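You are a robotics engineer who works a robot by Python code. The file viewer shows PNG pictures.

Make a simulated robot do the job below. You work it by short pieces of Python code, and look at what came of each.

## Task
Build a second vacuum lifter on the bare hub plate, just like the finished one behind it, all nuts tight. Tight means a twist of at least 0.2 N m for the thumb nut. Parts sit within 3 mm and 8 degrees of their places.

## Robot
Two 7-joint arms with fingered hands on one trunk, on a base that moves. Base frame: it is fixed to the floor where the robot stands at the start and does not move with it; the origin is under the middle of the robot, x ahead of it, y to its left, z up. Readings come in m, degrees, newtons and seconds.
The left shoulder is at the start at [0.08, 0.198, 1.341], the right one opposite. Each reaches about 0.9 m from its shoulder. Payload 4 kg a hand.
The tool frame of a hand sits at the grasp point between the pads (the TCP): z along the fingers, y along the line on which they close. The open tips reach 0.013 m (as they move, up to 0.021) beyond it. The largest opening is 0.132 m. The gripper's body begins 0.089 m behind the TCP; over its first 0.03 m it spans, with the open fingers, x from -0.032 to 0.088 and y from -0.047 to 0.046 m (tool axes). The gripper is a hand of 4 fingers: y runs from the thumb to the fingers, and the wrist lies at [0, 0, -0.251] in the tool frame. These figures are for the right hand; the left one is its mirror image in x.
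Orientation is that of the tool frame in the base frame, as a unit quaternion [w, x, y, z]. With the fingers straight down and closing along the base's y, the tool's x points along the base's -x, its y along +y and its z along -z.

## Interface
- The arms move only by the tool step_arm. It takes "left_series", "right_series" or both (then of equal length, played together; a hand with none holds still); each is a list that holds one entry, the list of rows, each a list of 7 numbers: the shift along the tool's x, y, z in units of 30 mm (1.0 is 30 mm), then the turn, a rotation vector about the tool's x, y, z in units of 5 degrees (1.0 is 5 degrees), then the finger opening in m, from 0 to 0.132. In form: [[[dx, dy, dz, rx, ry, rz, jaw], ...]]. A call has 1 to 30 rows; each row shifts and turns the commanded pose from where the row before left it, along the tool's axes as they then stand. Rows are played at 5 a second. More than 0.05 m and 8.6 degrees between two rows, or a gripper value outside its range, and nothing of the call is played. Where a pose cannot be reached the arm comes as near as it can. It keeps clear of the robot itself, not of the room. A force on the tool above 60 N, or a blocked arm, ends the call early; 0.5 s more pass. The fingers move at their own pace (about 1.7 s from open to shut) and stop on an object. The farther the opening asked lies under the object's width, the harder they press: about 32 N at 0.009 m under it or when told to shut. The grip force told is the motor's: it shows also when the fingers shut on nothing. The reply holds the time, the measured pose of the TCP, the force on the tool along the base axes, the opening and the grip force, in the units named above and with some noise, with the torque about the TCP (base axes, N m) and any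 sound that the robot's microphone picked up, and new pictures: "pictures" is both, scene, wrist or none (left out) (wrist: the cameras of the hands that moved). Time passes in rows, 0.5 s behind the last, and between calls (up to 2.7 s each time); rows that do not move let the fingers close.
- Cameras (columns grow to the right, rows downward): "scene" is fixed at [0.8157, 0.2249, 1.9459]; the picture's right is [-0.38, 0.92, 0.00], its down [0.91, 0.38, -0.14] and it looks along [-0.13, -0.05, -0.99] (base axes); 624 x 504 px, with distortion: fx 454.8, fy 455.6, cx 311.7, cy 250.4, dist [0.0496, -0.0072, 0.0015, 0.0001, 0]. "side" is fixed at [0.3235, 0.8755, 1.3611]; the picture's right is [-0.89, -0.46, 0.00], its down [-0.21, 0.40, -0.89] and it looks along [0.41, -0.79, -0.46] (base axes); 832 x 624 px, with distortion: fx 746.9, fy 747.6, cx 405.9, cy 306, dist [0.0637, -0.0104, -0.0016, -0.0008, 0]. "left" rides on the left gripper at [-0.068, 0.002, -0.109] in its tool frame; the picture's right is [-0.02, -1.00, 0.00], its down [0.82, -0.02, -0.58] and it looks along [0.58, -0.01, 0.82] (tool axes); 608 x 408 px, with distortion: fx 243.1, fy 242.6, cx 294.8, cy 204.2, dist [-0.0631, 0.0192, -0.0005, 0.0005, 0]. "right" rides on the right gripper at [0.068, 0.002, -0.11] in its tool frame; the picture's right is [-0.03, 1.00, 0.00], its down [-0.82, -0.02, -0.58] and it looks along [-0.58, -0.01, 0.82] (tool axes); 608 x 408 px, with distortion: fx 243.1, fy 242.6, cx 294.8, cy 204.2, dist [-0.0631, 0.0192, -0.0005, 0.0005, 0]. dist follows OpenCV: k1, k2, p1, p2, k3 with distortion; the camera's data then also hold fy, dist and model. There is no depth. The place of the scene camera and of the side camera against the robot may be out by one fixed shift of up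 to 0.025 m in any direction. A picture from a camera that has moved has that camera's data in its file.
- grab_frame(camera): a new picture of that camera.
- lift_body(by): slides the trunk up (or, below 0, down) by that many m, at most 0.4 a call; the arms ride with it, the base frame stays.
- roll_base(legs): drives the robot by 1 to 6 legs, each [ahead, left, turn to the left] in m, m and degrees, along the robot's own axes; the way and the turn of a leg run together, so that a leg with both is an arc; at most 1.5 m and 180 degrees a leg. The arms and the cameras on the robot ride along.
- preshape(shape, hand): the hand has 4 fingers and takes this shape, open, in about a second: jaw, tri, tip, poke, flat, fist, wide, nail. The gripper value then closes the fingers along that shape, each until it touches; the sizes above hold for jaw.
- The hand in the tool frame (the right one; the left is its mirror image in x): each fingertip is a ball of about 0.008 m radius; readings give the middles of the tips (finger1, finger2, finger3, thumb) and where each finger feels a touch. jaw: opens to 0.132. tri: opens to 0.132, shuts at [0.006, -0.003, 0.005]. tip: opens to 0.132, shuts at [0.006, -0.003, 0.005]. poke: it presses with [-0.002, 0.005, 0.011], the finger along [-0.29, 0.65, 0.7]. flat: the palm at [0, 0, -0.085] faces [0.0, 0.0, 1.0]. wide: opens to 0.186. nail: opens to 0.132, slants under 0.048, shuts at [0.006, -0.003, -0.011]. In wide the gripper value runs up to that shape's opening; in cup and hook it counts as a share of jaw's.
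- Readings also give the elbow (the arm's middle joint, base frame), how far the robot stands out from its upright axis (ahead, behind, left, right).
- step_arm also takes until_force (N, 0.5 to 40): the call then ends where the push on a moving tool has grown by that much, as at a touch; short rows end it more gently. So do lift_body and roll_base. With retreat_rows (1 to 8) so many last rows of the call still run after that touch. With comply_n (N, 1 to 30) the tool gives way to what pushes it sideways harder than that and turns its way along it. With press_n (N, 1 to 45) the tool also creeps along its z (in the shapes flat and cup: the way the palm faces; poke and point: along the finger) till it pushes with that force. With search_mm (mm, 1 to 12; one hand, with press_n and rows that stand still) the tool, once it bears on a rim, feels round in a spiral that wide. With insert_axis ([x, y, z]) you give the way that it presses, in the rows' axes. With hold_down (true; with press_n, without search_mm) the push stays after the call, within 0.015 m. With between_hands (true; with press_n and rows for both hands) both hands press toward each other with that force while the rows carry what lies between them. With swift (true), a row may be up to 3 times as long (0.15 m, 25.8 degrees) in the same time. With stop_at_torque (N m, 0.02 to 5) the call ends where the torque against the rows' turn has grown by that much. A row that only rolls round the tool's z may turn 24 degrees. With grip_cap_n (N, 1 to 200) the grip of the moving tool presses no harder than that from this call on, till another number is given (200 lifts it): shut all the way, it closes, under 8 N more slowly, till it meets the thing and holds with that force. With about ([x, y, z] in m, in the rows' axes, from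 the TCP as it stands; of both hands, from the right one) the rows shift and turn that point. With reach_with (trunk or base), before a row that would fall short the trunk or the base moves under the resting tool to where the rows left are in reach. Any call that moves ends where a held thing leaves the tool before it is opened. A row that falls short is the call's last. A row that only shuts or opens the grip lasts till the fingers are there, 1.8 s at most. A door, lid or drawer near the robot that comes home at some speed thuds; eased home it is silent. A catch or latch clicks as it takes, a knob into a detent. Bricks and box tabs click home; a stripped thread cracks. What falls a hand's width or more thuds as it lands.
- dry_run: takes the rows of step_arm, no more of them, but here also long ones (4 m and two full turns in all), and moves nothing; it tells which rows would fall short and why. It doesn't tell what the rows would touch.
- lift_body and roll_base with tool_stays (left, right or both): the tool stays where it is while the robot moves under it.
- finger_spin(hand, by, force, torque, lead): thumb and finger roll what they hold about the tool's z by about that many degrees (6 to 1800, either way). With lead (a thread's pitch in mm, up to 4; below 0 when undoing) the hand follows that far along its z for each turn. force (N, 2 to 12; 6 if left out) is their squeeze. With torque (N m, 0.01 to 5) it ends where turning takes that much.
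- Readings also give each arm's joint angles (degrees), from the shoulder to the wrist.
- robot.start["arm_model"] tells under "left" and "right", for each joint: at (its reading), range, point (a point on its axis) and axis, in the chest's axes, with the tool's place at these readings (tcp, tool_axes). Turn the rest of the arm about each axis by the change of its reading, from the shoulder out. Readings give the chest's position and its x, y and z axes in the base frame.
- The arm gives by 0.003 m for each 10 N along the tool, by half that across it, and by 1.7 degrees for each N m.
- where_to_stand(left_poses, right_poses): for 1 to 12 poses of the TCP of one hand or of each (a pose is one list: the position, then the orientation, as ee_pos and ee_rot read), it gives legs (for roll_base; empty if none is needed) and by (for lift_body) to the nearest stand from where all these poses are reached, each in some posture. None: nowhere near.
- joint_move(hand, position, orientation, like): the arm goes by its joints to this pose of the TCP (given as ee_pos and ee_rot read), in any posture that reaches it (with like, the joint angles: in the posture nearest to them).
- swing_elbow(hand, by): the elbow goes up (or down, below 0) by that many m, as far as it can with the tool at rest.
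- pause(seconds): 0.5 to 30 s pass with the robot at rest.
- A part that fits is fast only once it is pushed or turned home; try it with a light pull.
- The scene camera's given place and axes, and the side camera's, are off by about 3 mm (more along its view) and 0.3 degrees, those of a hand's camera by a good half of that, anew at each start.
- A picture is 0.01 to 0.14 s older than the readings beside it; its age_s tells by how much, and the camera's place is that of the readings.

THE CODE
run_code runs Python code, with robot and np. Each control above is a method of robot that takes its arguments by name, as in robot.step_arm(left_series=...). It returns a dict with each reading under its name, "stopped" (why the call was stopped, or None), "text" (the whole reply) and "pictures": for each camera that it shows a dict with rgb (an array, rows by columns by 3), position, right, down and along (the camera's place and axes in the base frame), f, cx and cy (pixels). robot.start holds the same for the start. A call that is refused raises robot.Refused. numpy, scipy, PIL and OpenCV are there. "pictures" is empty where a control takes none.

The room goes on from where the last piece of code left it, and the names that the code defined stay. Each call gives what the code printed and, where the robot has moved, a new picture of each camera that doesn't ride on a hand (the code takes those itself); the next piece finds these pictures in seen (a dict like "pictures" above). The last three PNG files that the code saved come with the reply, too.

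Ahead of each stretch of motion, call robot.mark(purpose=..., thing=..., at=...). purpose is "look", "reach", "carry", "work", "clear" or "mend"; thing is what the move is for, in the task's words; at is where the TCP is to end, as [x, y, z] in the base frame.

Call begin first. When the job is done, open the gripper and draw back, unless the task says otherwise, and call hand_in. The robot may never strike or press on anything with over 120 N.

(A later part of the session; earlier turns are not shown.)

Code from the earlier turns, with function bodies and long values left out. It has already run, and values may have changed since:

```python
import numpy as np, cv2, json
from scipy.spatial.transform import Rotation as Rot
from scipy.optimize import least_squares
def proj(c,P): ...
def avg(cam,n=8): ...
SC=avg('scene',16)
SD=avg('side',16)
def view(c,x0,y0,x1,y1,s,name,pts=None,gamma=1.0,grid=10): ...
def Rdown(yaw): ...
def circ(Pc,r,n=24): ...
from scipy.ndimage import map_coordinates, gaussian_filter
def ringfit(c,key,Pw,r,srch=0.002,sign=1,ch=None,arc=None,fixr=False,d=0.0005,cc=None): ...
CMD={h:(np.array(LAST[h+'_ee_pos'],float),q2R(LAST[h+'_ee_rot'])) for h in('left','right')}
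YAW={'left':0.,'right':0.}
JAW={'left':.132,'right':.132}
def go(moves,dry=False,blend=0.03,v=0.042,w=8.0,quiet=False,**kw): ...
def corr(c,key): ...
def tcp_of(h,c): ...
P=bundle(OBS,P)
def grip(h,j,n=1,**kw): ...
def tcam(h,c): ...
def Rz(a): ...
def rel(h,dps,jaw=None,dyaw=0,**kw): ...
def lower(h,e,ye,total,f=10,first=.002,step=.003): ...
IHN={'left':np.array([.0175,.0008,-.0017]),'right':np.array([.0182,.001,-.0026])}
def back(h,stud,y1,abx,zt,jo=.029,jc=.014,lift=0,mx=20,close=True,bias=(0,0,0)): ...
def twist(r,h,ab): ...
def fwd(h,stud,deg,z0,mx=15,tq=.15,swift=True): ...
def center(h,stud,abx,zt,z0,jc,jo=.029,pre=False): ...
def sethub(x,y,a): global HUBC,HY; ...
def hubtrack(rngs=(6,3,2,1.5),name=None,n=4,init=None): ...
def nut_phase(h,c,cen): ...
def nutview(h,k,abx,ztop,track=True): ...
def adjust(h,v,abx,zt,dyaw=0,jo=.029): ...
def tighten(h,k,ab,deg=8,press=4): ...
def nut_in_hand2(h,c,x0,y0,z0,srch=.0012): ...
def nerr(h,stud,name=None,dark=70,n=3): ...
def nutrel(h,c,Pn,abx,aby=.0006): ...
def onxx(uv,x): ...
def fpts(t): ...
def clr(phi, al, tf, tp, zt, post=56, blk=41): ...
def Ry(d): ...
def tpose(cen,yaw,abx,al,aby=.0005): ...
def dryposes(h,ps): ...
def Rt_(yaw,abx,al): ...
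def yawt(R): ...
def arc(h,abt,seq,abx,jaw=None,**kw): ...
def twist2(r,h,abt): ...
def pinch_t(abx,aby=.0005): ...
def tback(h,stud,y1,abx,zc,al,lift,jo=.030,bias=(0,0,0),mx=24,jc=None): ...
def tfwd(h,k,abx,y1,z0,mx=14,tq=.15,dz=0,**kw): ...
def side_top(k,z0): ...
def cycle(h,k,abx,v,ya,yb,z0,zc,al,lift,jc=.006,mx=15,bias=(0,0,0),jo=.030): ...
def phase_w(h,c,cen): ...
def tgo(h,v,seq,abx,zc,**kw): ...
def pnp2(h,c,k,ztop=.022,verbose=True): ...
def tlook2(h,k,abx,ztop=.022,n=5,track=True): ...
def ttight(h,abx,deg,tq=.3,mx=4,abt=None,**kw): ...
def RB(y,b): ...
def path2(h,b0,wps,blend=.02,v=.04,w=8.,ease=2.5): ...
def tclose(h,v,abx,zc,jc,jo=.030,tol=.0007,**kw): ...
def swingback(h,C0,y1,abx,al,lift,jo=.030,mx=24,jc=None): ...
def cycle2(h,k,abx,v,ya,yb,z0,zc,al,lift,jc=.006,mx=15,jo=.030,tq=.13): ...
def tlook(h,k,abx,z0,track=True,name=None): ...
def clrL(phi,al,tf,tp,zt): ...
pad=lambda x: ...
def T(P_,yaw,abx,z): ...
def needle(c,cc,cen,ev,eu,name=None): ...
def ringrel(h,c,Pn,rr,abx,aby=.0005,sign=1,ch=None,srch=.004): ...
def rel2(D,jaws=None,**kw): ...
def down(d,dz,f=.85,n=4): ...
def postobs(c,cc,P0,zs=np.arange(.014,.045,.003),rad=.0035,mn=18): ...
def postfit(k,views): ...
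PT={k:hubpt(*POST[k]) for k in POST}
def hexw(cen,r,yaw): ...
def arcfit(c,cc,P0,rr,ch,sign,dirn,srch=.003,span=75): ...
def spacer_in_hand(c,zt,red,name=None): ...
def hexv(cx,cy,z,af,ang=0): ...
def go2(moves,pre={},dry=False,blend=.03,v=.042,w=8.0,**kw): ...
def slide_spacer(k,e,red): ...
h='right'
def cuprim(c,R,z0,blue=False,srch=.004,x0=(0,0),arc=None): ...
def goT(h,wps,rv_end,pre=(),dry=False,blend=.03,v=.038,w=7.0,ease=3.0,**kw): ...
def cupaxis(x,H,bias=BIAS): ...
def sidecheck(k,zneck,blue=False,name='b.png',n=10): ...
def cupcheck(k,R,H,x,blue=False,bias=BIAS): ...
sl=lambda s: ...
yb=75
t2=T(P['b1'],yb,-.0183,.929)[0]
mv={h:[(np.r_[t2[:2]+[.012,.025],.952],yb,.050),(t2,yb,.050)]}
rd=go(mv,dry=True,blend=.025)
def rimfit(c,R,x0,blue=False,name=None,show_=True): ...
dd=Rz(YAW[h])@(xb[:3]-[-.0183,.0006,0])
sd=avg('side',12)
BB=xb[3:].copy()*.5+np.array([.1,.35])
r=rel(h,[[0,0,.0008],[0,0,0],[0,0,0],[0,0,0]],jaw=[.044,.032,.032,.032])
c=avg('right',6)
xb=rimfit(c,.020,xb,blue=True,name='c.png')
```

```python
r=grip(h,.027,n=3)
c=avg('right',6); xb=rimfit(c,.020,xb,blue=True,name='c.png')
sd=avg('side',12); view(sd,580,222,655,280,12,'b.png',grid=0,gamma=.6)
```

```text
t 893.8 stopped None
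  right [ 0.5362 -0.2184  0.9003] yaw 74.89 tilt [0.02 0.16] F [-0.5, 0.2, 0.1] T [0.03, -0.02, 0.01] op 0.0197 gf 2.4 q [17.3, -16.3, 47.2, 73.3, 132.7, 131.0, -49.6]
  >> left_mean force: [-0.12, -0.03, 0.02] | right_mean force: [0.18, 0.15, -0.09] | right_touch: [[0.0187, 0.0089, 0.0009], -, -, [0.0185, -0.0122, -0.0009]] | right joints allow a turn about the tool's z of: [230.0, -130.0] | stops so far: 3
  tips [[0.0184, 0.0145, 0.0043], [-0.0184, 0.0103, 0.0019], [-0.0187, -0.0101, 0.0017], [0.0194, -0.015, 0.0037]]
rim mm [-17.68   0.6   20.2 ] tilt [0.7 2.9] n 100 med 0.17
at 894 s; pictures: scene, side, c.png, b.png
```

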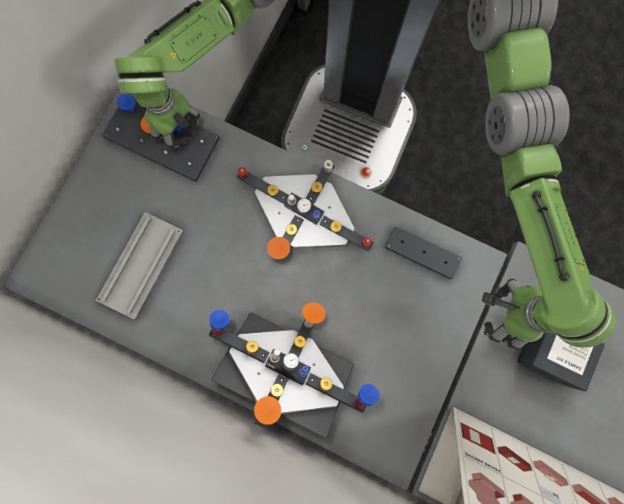

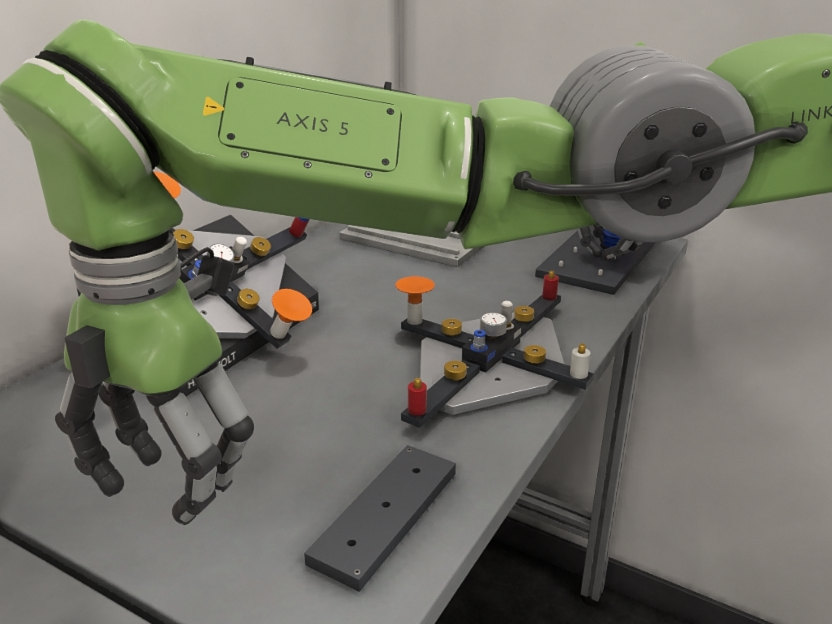

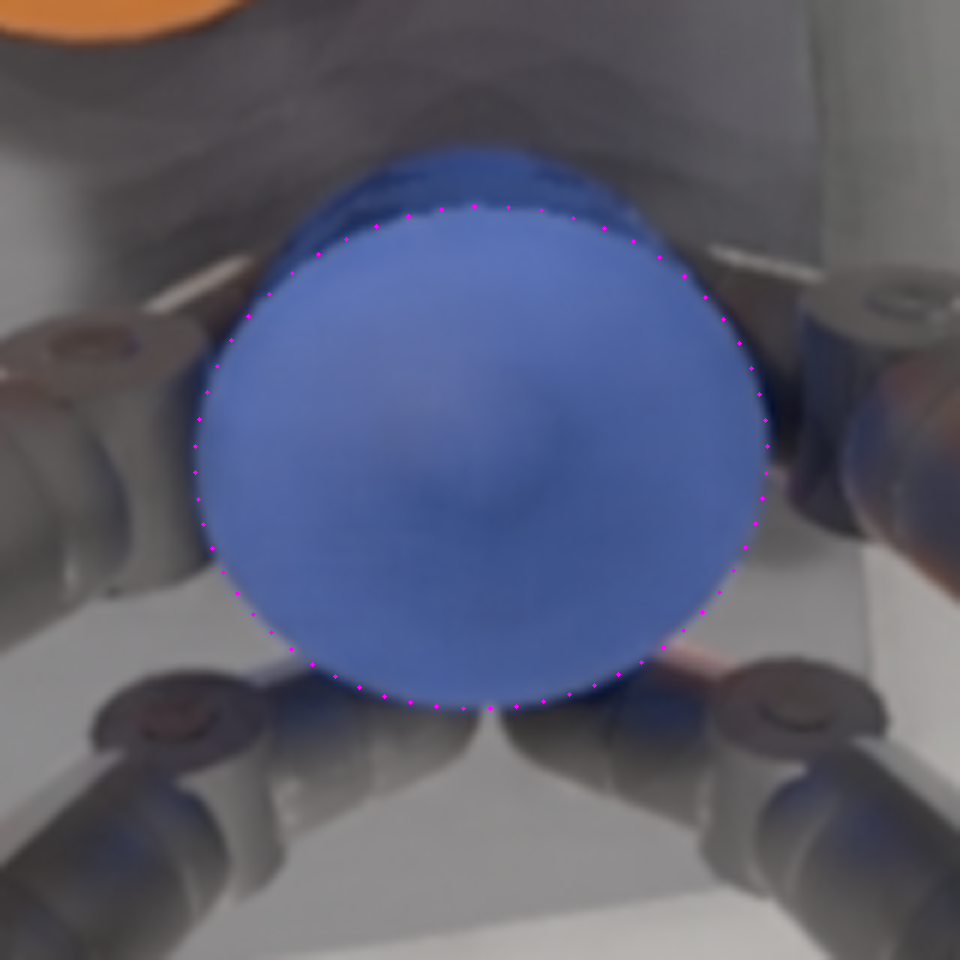

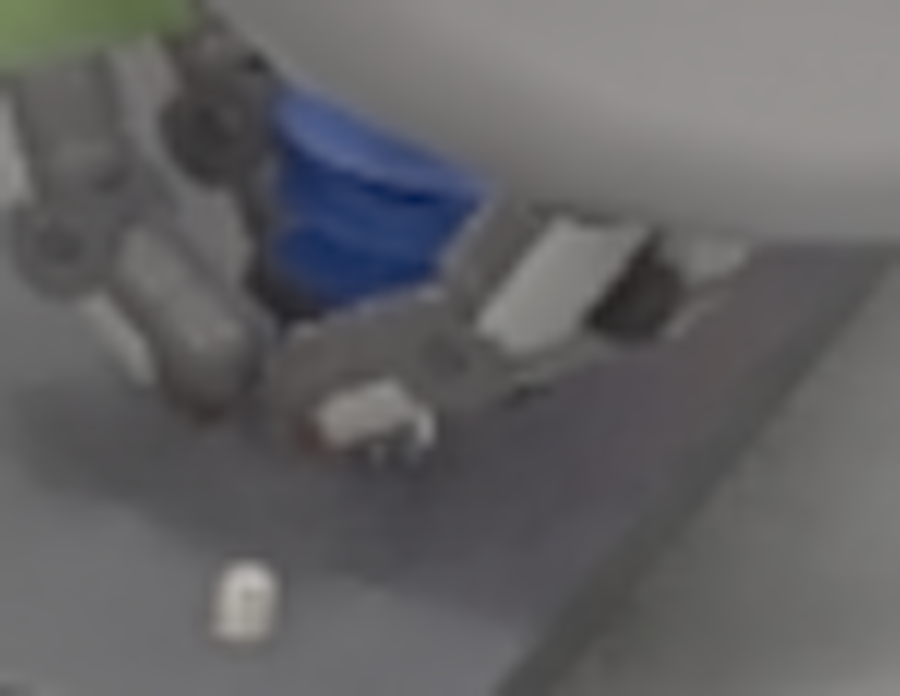

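```python
r=grip(h,0.0,n=3)
c=avg('right',6); xb=rimfit(c,.020,xb,blue=True,name='c.png')
```

```text
t 894.8 stopped None
  right [ 0.5362 -0.2185  0.9004] yaw 74.89 tilt [0.02 0.16] F [-0.4, 0.0, 0.2] T [-0.01, -0.04, 0.03] op 0.0159 gf 11.9 q [17.3, -16.3, 47.2, 73.3, 132.7, 131.0, -49.6]
  >> left_mean force: [-0.03, -0.11, 0.22] | right_mean force: [0.02, 0.13, 0.26] | right_touch: [[0.0196, 0.0087, 0.002], -, -, [0.0187, -0.0108, 0.0007]] | right joints allow a turn about the tool's z of: [230.0, -130.0] | stops so far: 3
  tips [[0.018, 0.0142, 0.0039], [-0.0178, 0.0057, 0.0012], [-0.019, -0.0061, 0.001], [0.0188, -0.0141, 0.0038]]
rim mm [-18.25   1.47  20.  ] tilt [-0.7  4.3] n 100 med 0.13
at 895 s; pictures: scene, side, c.png
```

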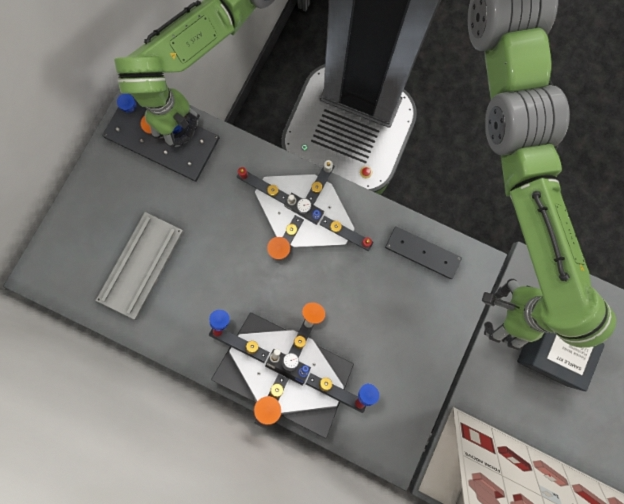

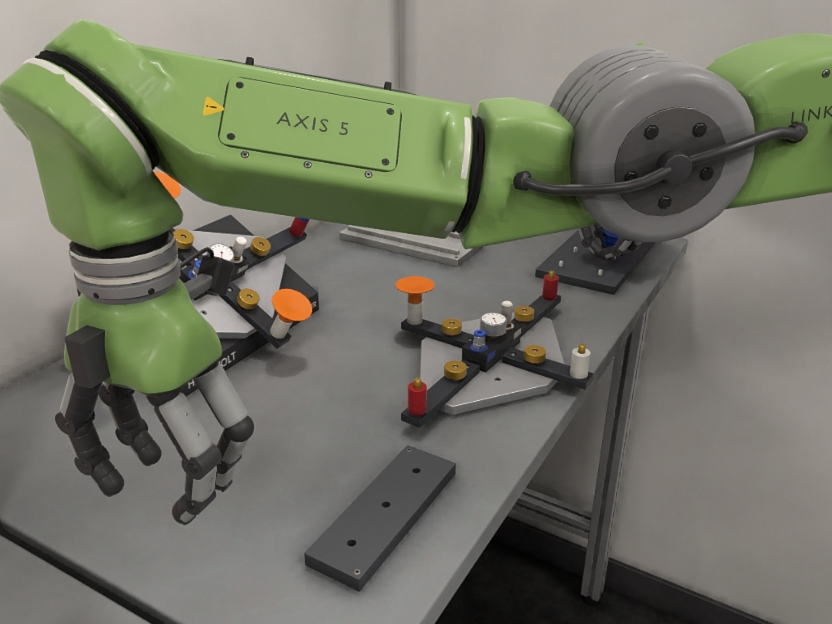

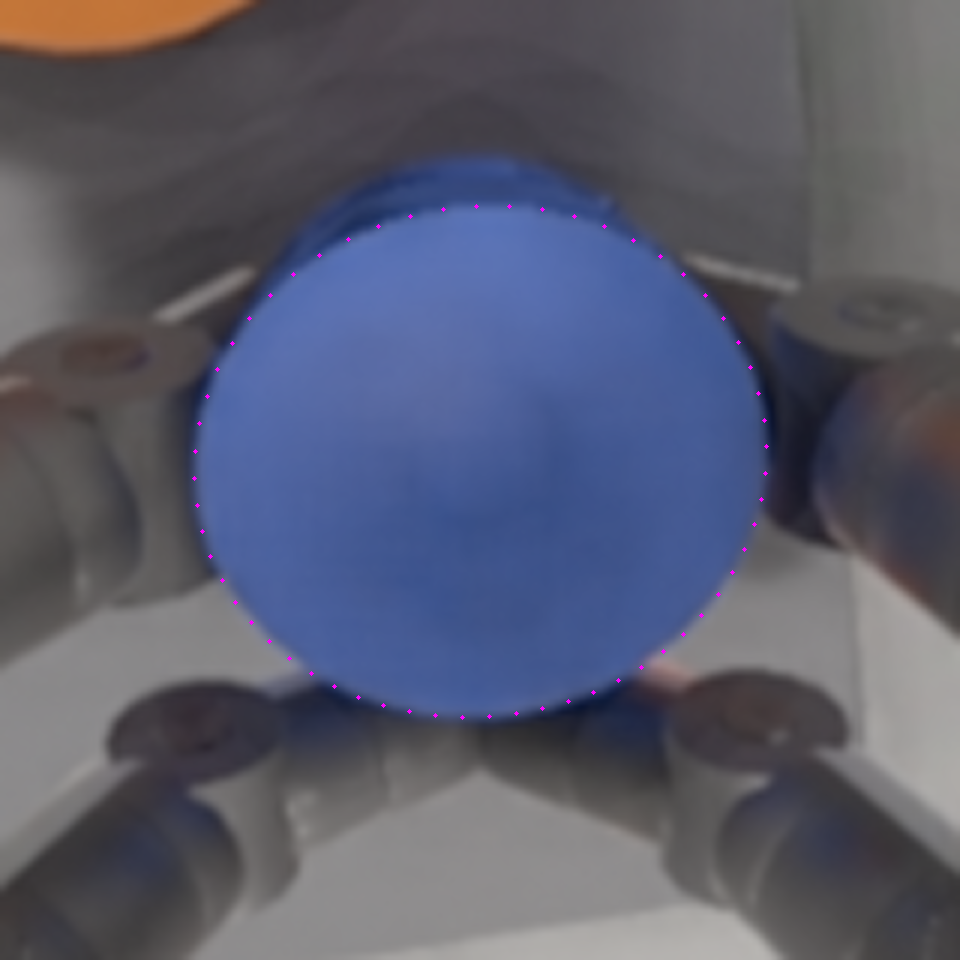

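```python
robot.mark(purpose='carry',thing='first blue cup onto the left post',at=[0.629,0.288,0.926])
u,nb,rv=cupaxis(xb,.032,BB); print(u,nb,np.degrees(rv))
yL=24; Rh=Rz(yL)@Rot.from_rotvec(rv).as_matrix()
tL=PT['L']+[0,0,.048+.010]-Rh@nb; print(tL)
pR=CMD[h][0]; j=JAW[h]
wps=[(np.array([pR[0]+.012,pR[1]+.006,.948]),72,j),(np.array([.59,-.04,.96]),55,j),(np.r_[tL[:2]+[0,-.025],.96],yL,j),(tL,yL,j)]
t=goT(h,wps,rv,pre=[.003],dry=True,v=.042)
if 'every row is in reach' in t:
    r=goT(h,wps,rv,pre=[.003],v=.042)
    xb,e,c=cupcheck('L',.020,.032,xb,True,BB)
    view(c,150,20,450,300,3,'a.png',pts=proj(corr(c,'right'),circ(PT['L']+[0,0,.010],.01)),grid=0,gamma=.7)
    sd=avg('side',12); p,Rt=tcp_of(h,c); Rh=Rt@Rdown(0).T; u,nb,_=cupaxis(xb,.032,BB)
    pts=np.vstack([circ(p+Rh@(nb+u*z),rr) for z,rr in ((0,.0085),(.0145,.018),(.032,.02))]+[circ(PT['L']+[0,0,.04],.01)])
    view(sd,382,330,452,420,11,'b.png',pts=proj(corr(SD,'side'),pts),grid=0,gamma=.6)
```

```text
[-0.0213  0.0675  0.9975] [-0.0176 -0.0007 -0.0119] [ 3.873   1.2207 -0.    ]
[0.6295 0.2885 0.9438]
18 rows: every row is in reach
t 899.5 stopped None
  right [0.6306 0.288  0.9448] yaw 24.11 tilt [-2.51  2.98] F [-0.2, -0.2, -0.6] T [0.0, 0.02, -0.01] op 0.0159 gf 12.0 q [-39.4, 54.3, -0.6, 37.1, 148.3, 110.2, 69.8]
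  >> right_touch: [[0.0189, 0.0087, 0.0022], -, -, [0.018, -0.0097, 0.0028]] | right joints allow a turn about the tool's z of: [100.0, -240.0] | stops so far: 3
rim mm [-18.49   1.15  19.85] tilt [-3.6  3.9] n 84 med 0.13
neck err mm [ 2.27 -0.78 10.98] across side view -1.62 axis [-2.7 -1.7]
at 899 s; pictures: scene, side, a.png, b.png
```

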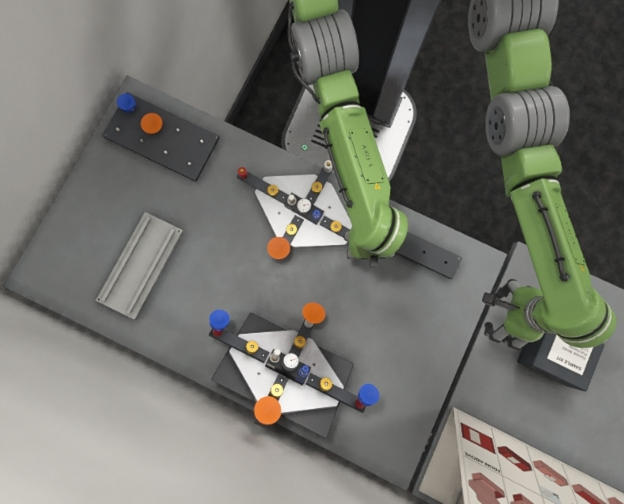

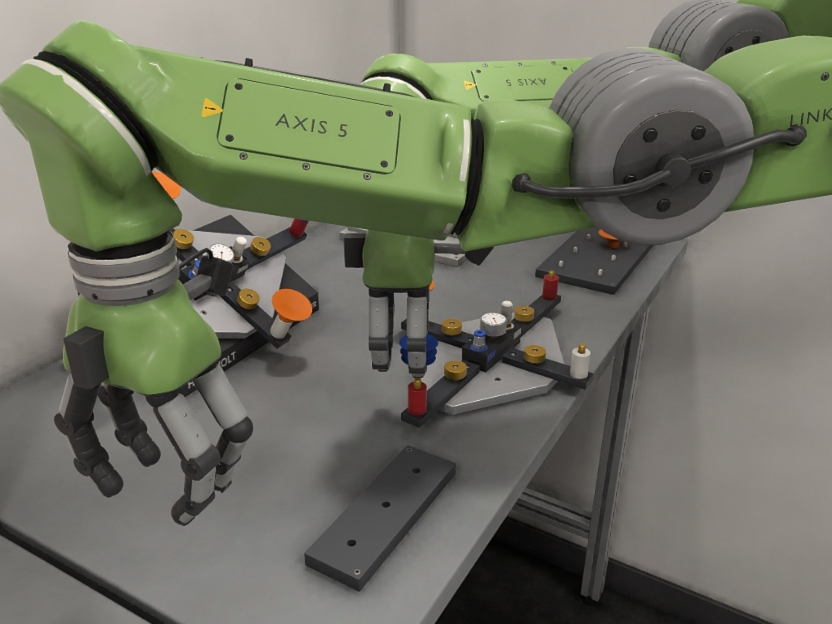

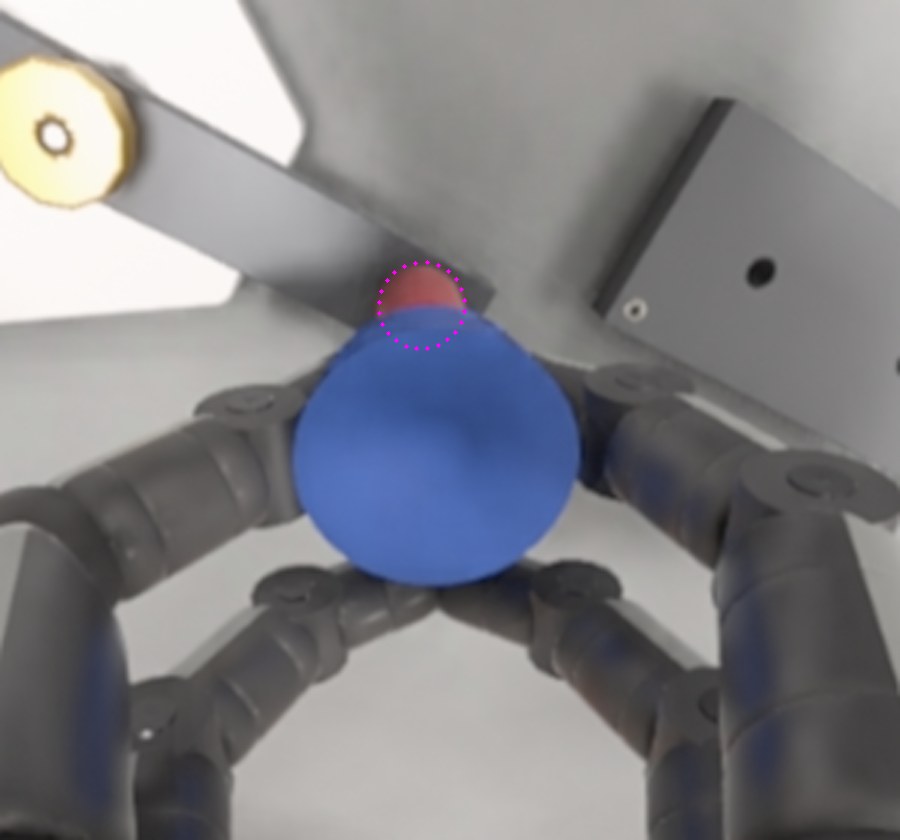

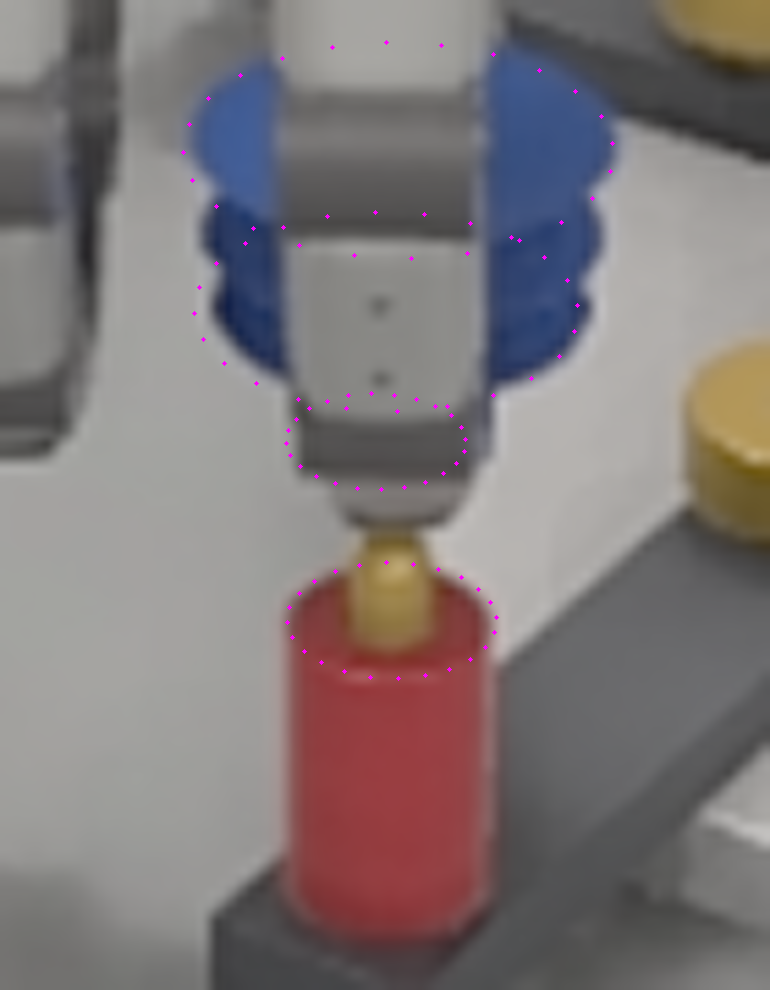

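```python
def sideblue(k,zb,name='b.png'):
    """blue cup's lip and lower ridge across the side view, mm right of the spacer"""
    sd=avg('side',12); cs=corr(SD,'side'); g=sd['rgbf']; s=np.linalg.norm(proj(cs,PT[k]+[0,0,.045]+.001*cs['right'])[0]-proj(cs,PT[k]+[0,0,.045])[0]); o={}
    for nm,z,ch,hw in (('spacer',PT[k][2]+.030,(1,-.5,-.5),16),('ridge',zb+.0145,(-1,0,1),23),('lip',zb+.0315,(-1,0,1),25)):
        u0,v0=proj(cs,np.r_[PT[k][:2],z])[0]; us=u0+np.arange(-hw,hw+.01,.05)*s; G=g@np.array(ch,np.float32); ed=[]
        for dv in (-1.5,-.75,0,.75,1.5):
            v=map_coordinates(G,[np.full(len(us),v0+dv),us],order=1); n=len(v)//2; bg=min(v[:10].mean(),v[-10:].mean())
            L_=np.where(v[:n]>(v[:n].max()+v[:10].mean())/2)[0][0]; R_=n+np.where(v[n:]>(v[n:].max()+v[-10:].mean())/2)[0][-1]; ed.append(((us[L_]-u0)/s,(us[R_]-u0)/s))
        ed=np.array(ed); l,r_=(np.median(ed[:,0]),np.median(ed[:,1])) if nm=='spacer' else (ed[:,0].min(),ed[:,1].max()); o[nm]=((l+r_)/2,r_-l)
    nk=o['ridge'][0]+(o['ridge'][0]-o['lip'][0])*.5-o['spacer'][0]
    print({k_:np.round(v,2).tolist() for k_,v in o.items()},'-> neck %.2f'%nk)
    u0,v0=proj(cs,PT[k]+[0,0,.05])[0]; view(sd,u0-35,v0-50,u0+35,v0+40,11,name,grid=0,gamma=.6); return nk
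rt=corr(SD,'side')['right']
IHN[h]=np.array([-.0181,-.00075,-.0119])
e,c=nerr(h,PT['L']+[0,0,.048],n=4); print('across',e@rt*1000); sideblue('L',PT['L'][2]+.048+e[2])
r=rel(h,down(-e,-(e[2]-.0035),f=.75,n=4))
e,c=nerr(h,PT['L']+[0,0,.048],n=4); print('across',e@rt*1000); sideblue('L',PT['L'][2]+.048+e[2]); rimfit(c,.02,xb,blue=True)
```

```text
tcp [0.6304 0.2872 0.9449] yaw 24.0 err mm [ 0.48 -1.53 11.05]
across 0.3125353308401955
{'spacer': [-0.12, 18.75], 'ridge': [0.8, 34.9], 'lip': [0.75, 40.2]} -> neck 0.95
t 900.8 stopped None
  right [0.6286 0.2908 0.9388] yaw 24.11 tilt [-2.51  2.98] F [-0.4, 0.1, -0.4] T [-0.03, -0.01, 0.04] op 0.0156 gf 11.8 q [-39.6, 55.2, -1.8, 35.7, 149.4, 108.0, 70.9]
  >> right_touch: [[0.0187, 0.0079, 0.0022], -, -, [0.0182, -0.0099, 0.0023]] | right joints allow a turn about the tool's z of: [100.0, -250.0] | stops so far: 3
tcp [0.6295 0.2883 0.9385] yaw 24.1 err mm [-0.47 -0.42  4.6 ]
across 0.6224792131583365
{'spacer': [-0.1, 18.7], 'ridge': [1.0, 35.0], 'lip': [0.93, 40.05]} -> neck 1.14
rim mm [-18.41   0.76  19.77] tilt [-3.7  3.4] n 84 med 0.10
at 901 s; pictures: scene, side, b.png
```

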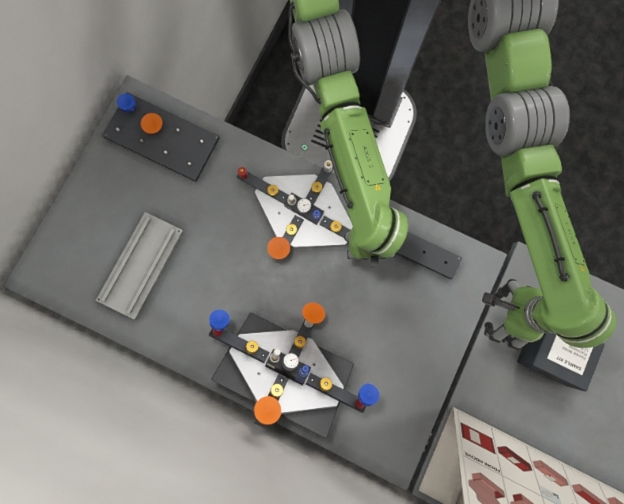

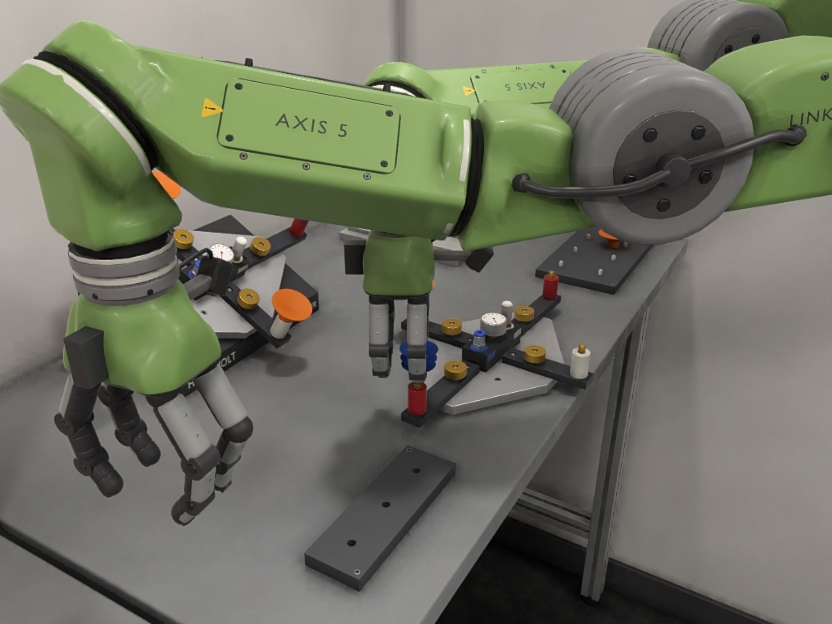

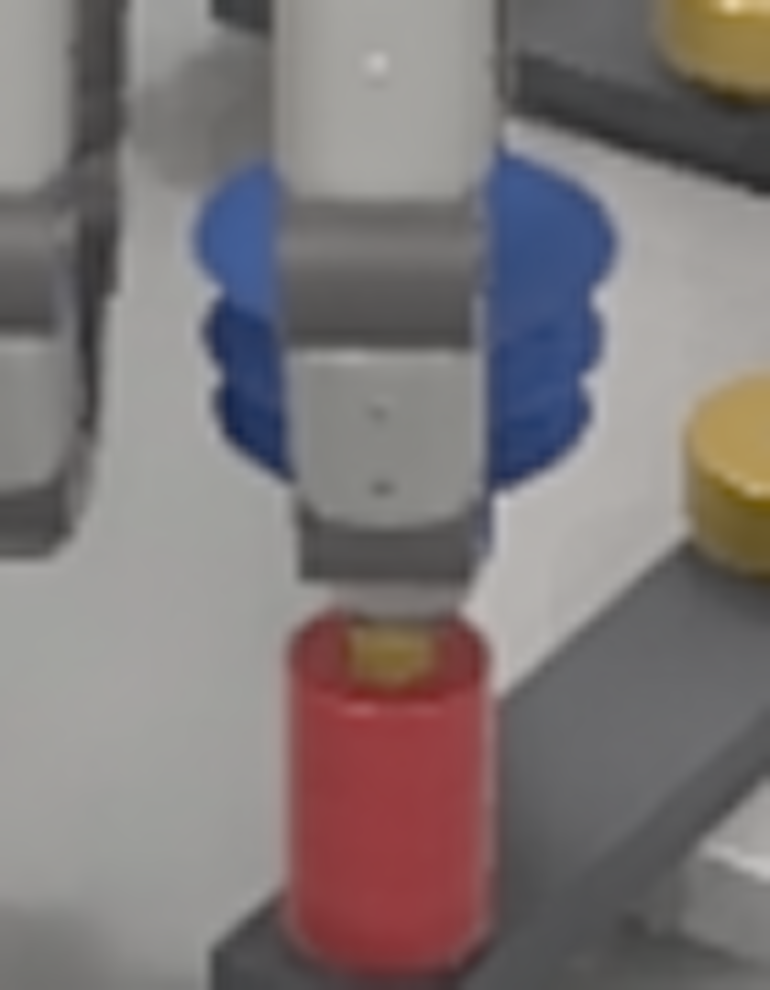

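```python
r=lower(h,np.array([-.00084,-.00082,0])*.75,0,.015,f=3,first=.001,step=.0025)
e,c=nerr(h,PT['L']+[0,0,.040],n=4); sideblue('L',PT['L'][2]+.040+e[2]); rimfit(c,.02,xb,blue=True)
```

```text
t 903.1 stopped stopped in row 8 (right hand): the force on the tool changed by as much as was asked; the commanded pose now lies on the row's line, as far along as the tool got
  right [0.6289 0.2911 0.9249] yaw 24.11 tilt [-2.49  2.87] F [1.2, -0.9, 0.8] T [-0.03, 0.0, 0.02] op 0.0157 gf 11.7 q [-39.6, 58.1, -4.6, 32.0, 151.7, 103.0, 73.1]
  >> right_touch: [[0.0182, 0.0078, 0.0024], -, -, [0.0181, -0.0092, 0.0025]] | right joints allow a turn about the tool's z of: [90.0, -250.0] | heard: snap | stops so far: 3 | stopped in row 8 (right hand): the force on the tool changed by as much as was asked; the commanded pose now lies on the row's line, as far along as the tool got
  went down mm 13.9
tcp [0.6298 0.2891 0.9261] yaw 24.0 err mm [-0.2   0.38  0.22]
{'spacer': [-0.07, 19.55], 'ridge': [0.03, 34.75], 'lip': [0.05, 39.7]} -> neck 0.09
rim mm [-18.26   0.98  20.49] tilt [-2.5  4.3] n 86 med 0.12
at 903 s; pictures: scene, side, b.png
```

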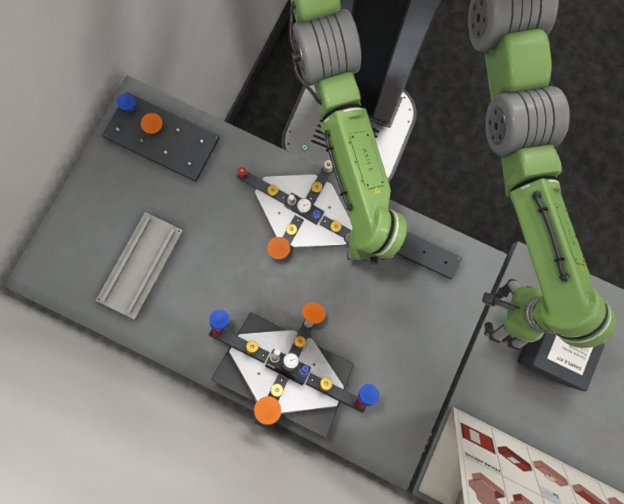

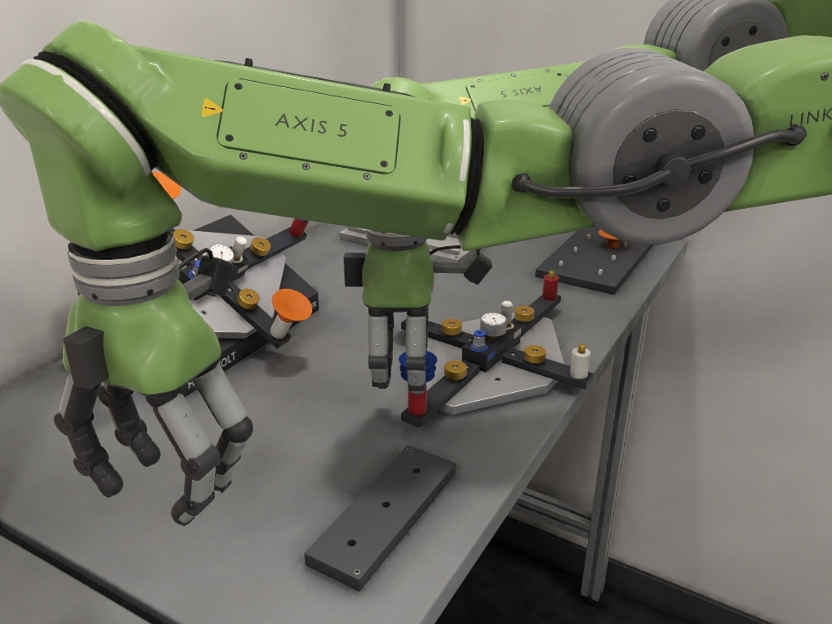

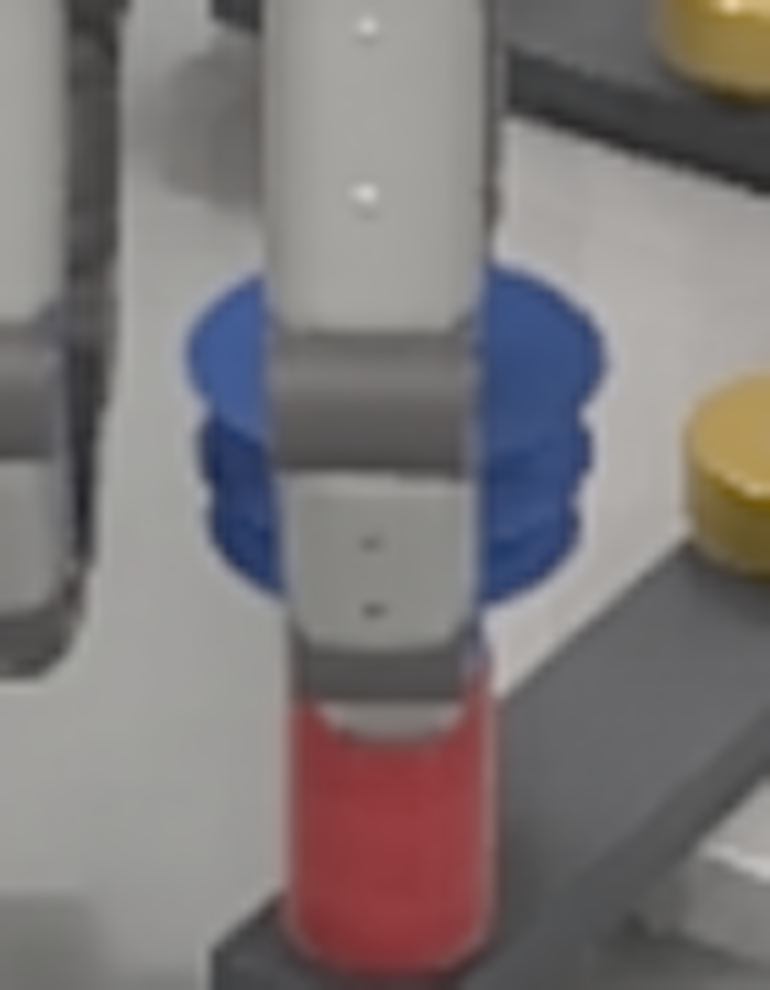

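```python
robot.mark(purpose='clear',thing='first blue cup',at=[0.629,0.291,0.972])
r=rel(h,[[0,0,0]]*3,jaw=.052)
print(r['right_fingertips'])
robot.mark(purpose='reach',thing='second orange cup',at=[0.544,-0.293,0.890])
pR=CMD[h][0]; t2=np.r_[P['o2'][:2],.924]+[.001,0,0]
wps=[(np.r_[pR[:2],.982],YAW[h],.052),(np.array([.585,-.04,.962]),55,.050),(np.r_[t2[:2]+[.006,.025],.945],75,.050),(t2,75,.050)]
t=goT(h,wps,[0,0,0],pre=[.004,.009],dry=True,v=.042,blend=.02)
if 'every row is in reach' in t and min(abs(q[1]) for q in r['right_fingertips'])>.031:
    r=goT(h,wps,[0,0,0],pre=[.004,.009],v=.042,blend=.02)
    c=avg(h,6); xo=rimfit(c,.025,[0,0,-.027])
    view(c,160,40,440,320,3,'c.png',grid=0,gamma=.7)
```

```text
t 905.4 stopped None
  right [0.6288 0.2912 0.9248] yaw 24.00 tilt [-2.53  3.09] F [-0.4, 0.0, 0.2] T [-0.02, 0.01, 0.0] op 0.0519 gf 0.0 q [-39.6, 57.7, -4.4, 32.4, 151.7, 103.2, 73.0]
  >> left_mean force: [-0.01, 0.16, -0.1] | right_mean force: [0.13, -0.07, 0.71] | right joints allow a turn about the tool's z of: [90.0, -250.0] | stops so far: 3
[[0.0183, 0.0329, 0.0045], [-0.0175, 0.0326, 0.0043], [-0.018, -0.0331, 0.0055], [0.019, -0.0339, 0.0055]]
21 rows: every row is in reach
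t 910.6 stopped None
  right [ 0.5428 -0.2946  0.9253] yaw 74.79 tilt [0.09 0.07] F [0.1, -0.2, 0.5] T [0.01, 0.01, 0.02] op 0.0507 gf 0.0 q [27.2, -10.0, 50.2, 65.8, 130.5, 134.2, -61.8]
  >> right joints allow a turn about the tool's z of: [240.0, -120.0] | stops so far: 3
rim mm [  3.27  -0.09 -29.31] tilt [-0.3 -0. ] n 120 med 0.00
at 911 s; pictures: scene, side, c.png
```

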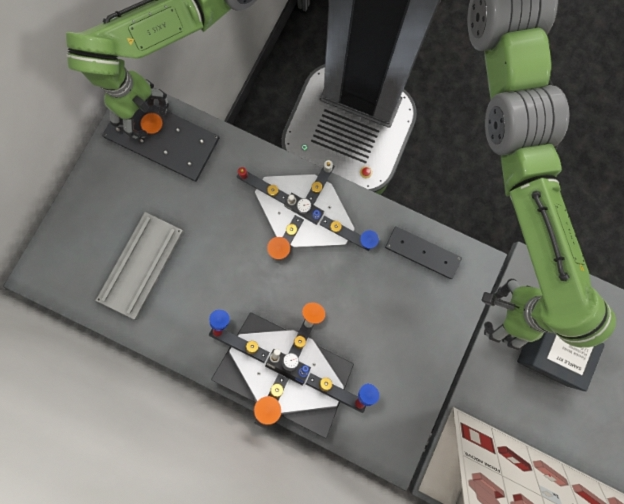

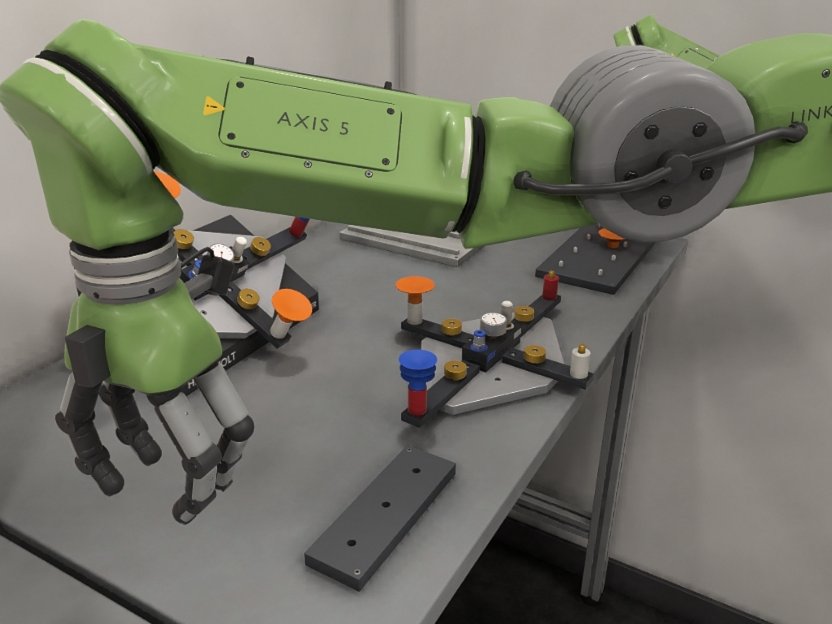

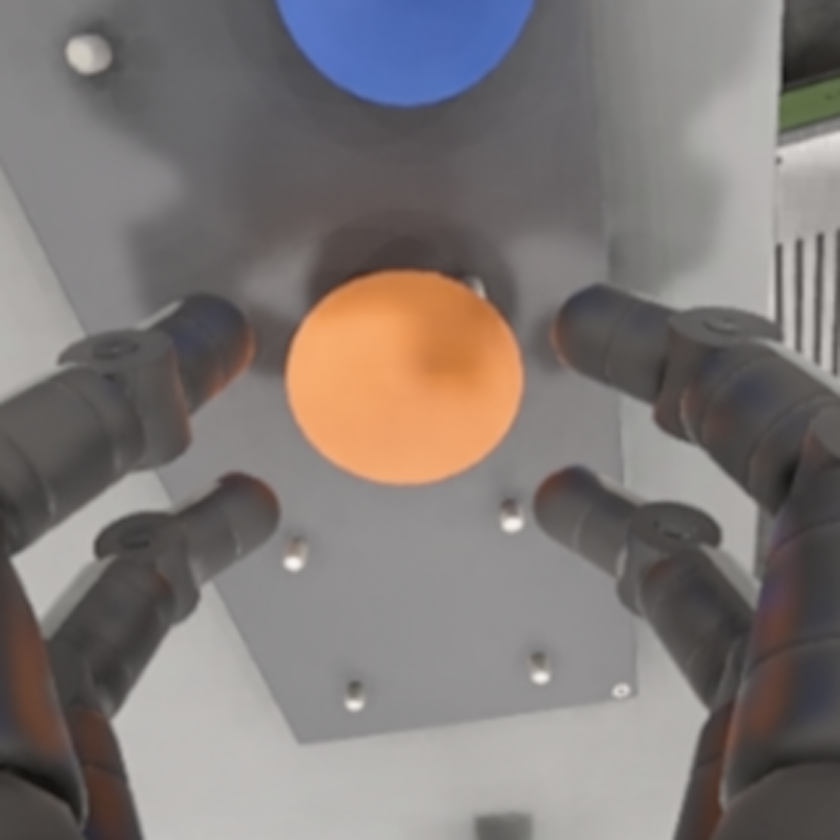

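```python
def bp(cc,uv,z):
    f=lambda x:proj(cc,[x[0],x[1],z])[0]-uv
    return np.r_[least_squares(f,cc['position'][:2]+cc['along'][:2]*.15,x_scale=1e-3).x,z]
view(c,295,115,345,165,16,'a.png',grid=5,gamma=.7)
tc=tcam('right',c); zr=xo[2]-.022
cc=corr(c,'right')
for nm,uv,z in (('o2 peg base',(318.0,135.0),zr),('o2 peg top',(319.5,140.5),zr+.008),('b1 peg top',(160+511/3,40+520/3),zr+.008),('r1 peg top',(160+294/3,40+558/3),zr+.008),('w2 peg top',(160+85/3,40+52/3),zr+.008)):
    q=bp(tc,np.array(uv),z); print(nm,np.round((q-xo[:3])[:2]*1000,1),np.round(bp(cc,np.array(uv),.874+z-zr),4))
sc=avg('scene',6)
view(sc,100,85,225,185,8,'b.png',grid=0,gamma=.7)
print(np.round(bp(corr(SC,'scene'),np.array([142,141.]),.882),4))
```

```text
o2 peg base [-13.8  16.4] [ 0.5261 -0.3     0.874 ]
o2 peg top [-12.9  16.8] [ 0.526 -0.299  0.882]
b1 peg top [47.5 27.4] [ 0.5316 -0.2371  0.882 ]
r1 peg top [ 59.4 -31.7] [ 0.5925 -0.2411  0.882 ]
w2 peg top [-63.3 -57.1] [ 0.5846 -0.3675  0.882 ]
[ 0.5897 -0.3014  0.882 ]
at 911 s; pictures: a.png, b.png
```

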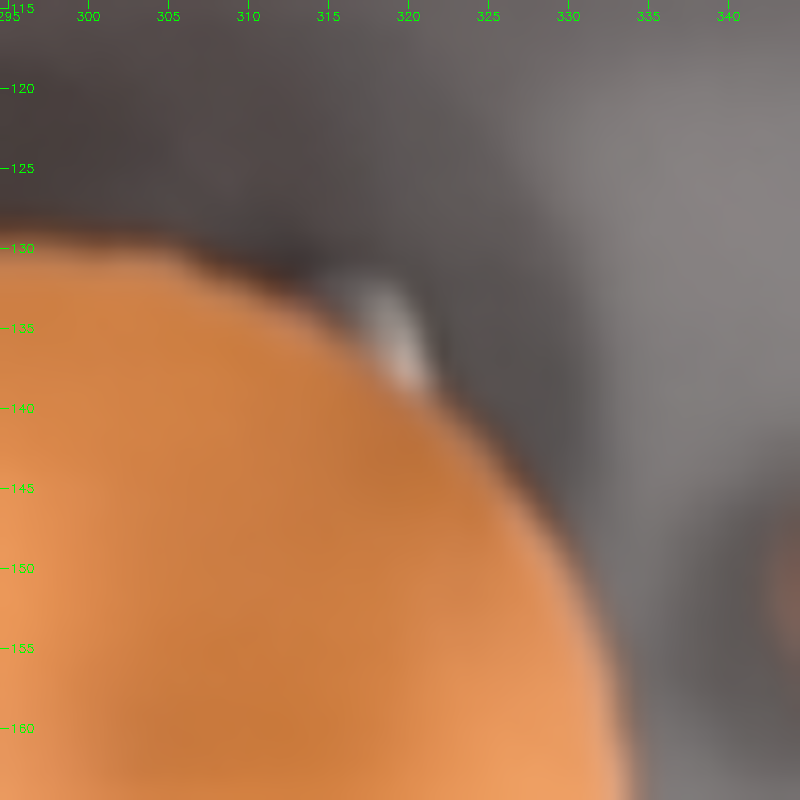

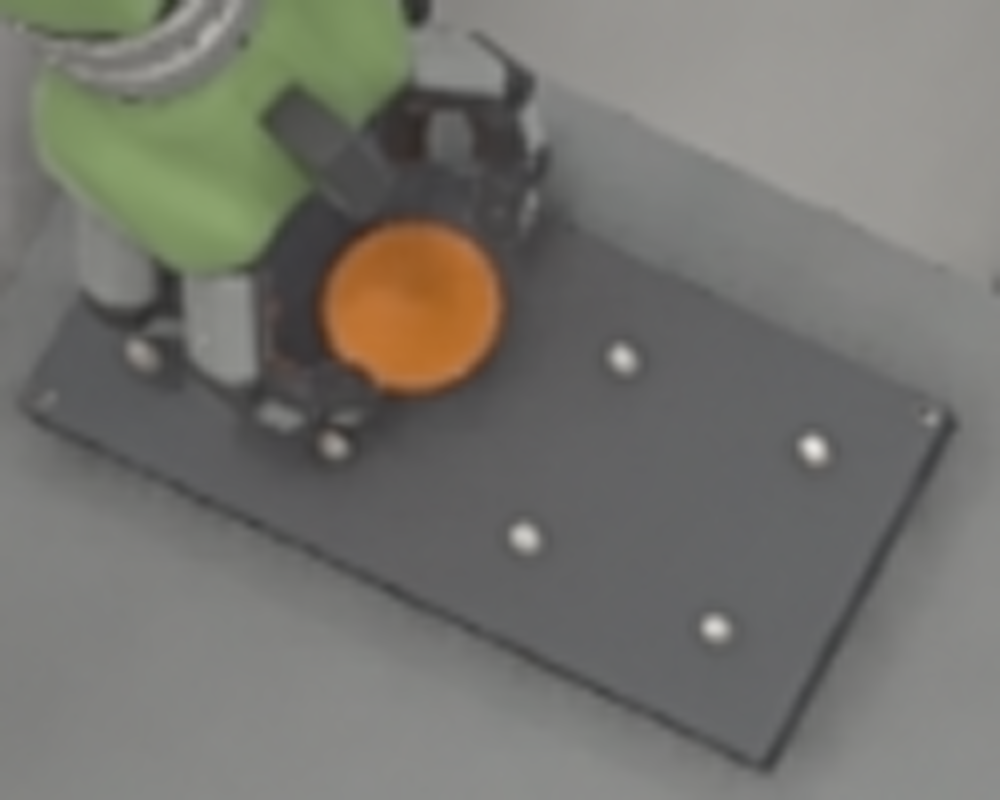

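```python
dd=Rz(YAW[h])@(xo[:3]-[0,.0002,0]); pR=CMD[h][0]
r=goT(h,[(pR+[dd[0],dd[1],-.001],27,.047)],[0,0,0],w=10,ease=2)
c=avg(h,6); xo=rimfit(c,.025,[0,0,-.028]); xb2=None
tc=tcam('right',c); zr=xo[2]-.022
Pb,rb,q=ringfit(c,h,np.array([-.052,-.0555,xo[2]+.010]),.02,.006,sign=-1,ch=(-1,0,1),cc=tc,fixr=True); print('b2 in hand',np.round(Pb*1000,1),q)
view(c,130,0,470,300,3,'c.png',grid=0,gamma=.7,pts=proj(tc,np.vstack([circ(xo[:3]*[1,1,0]+[sx*.018,sy*.0315,zr+.008],.008) for sx in(-1,1) for sy in(-1,1)])))
```

```text
t 912.4 stopped None
  right [ 0.5436 -0.2908  0.9234] yaw 26.96 tilt [ 0.39 -0.14] F [0.0, -0.4, 0.5] T [0.01, 0.0, -0.01] op 0.0473 gf 0.1 q [26.8, -6.9, 42.4, 72.3, 128.4, 137.2, -15.3]
  >> right joints allow a turn about the tool's z of: [190.0, -170.0] | stops so far: 3
rim mm [ -0.12  -0.62 -27.27] tilt [-0.7  0.4] n 120 med 0.09
b2 in hand [-52.1 -55.5 -17.3] 5.406641006469727
at 912 s; pictures: scene, side, c.png
```

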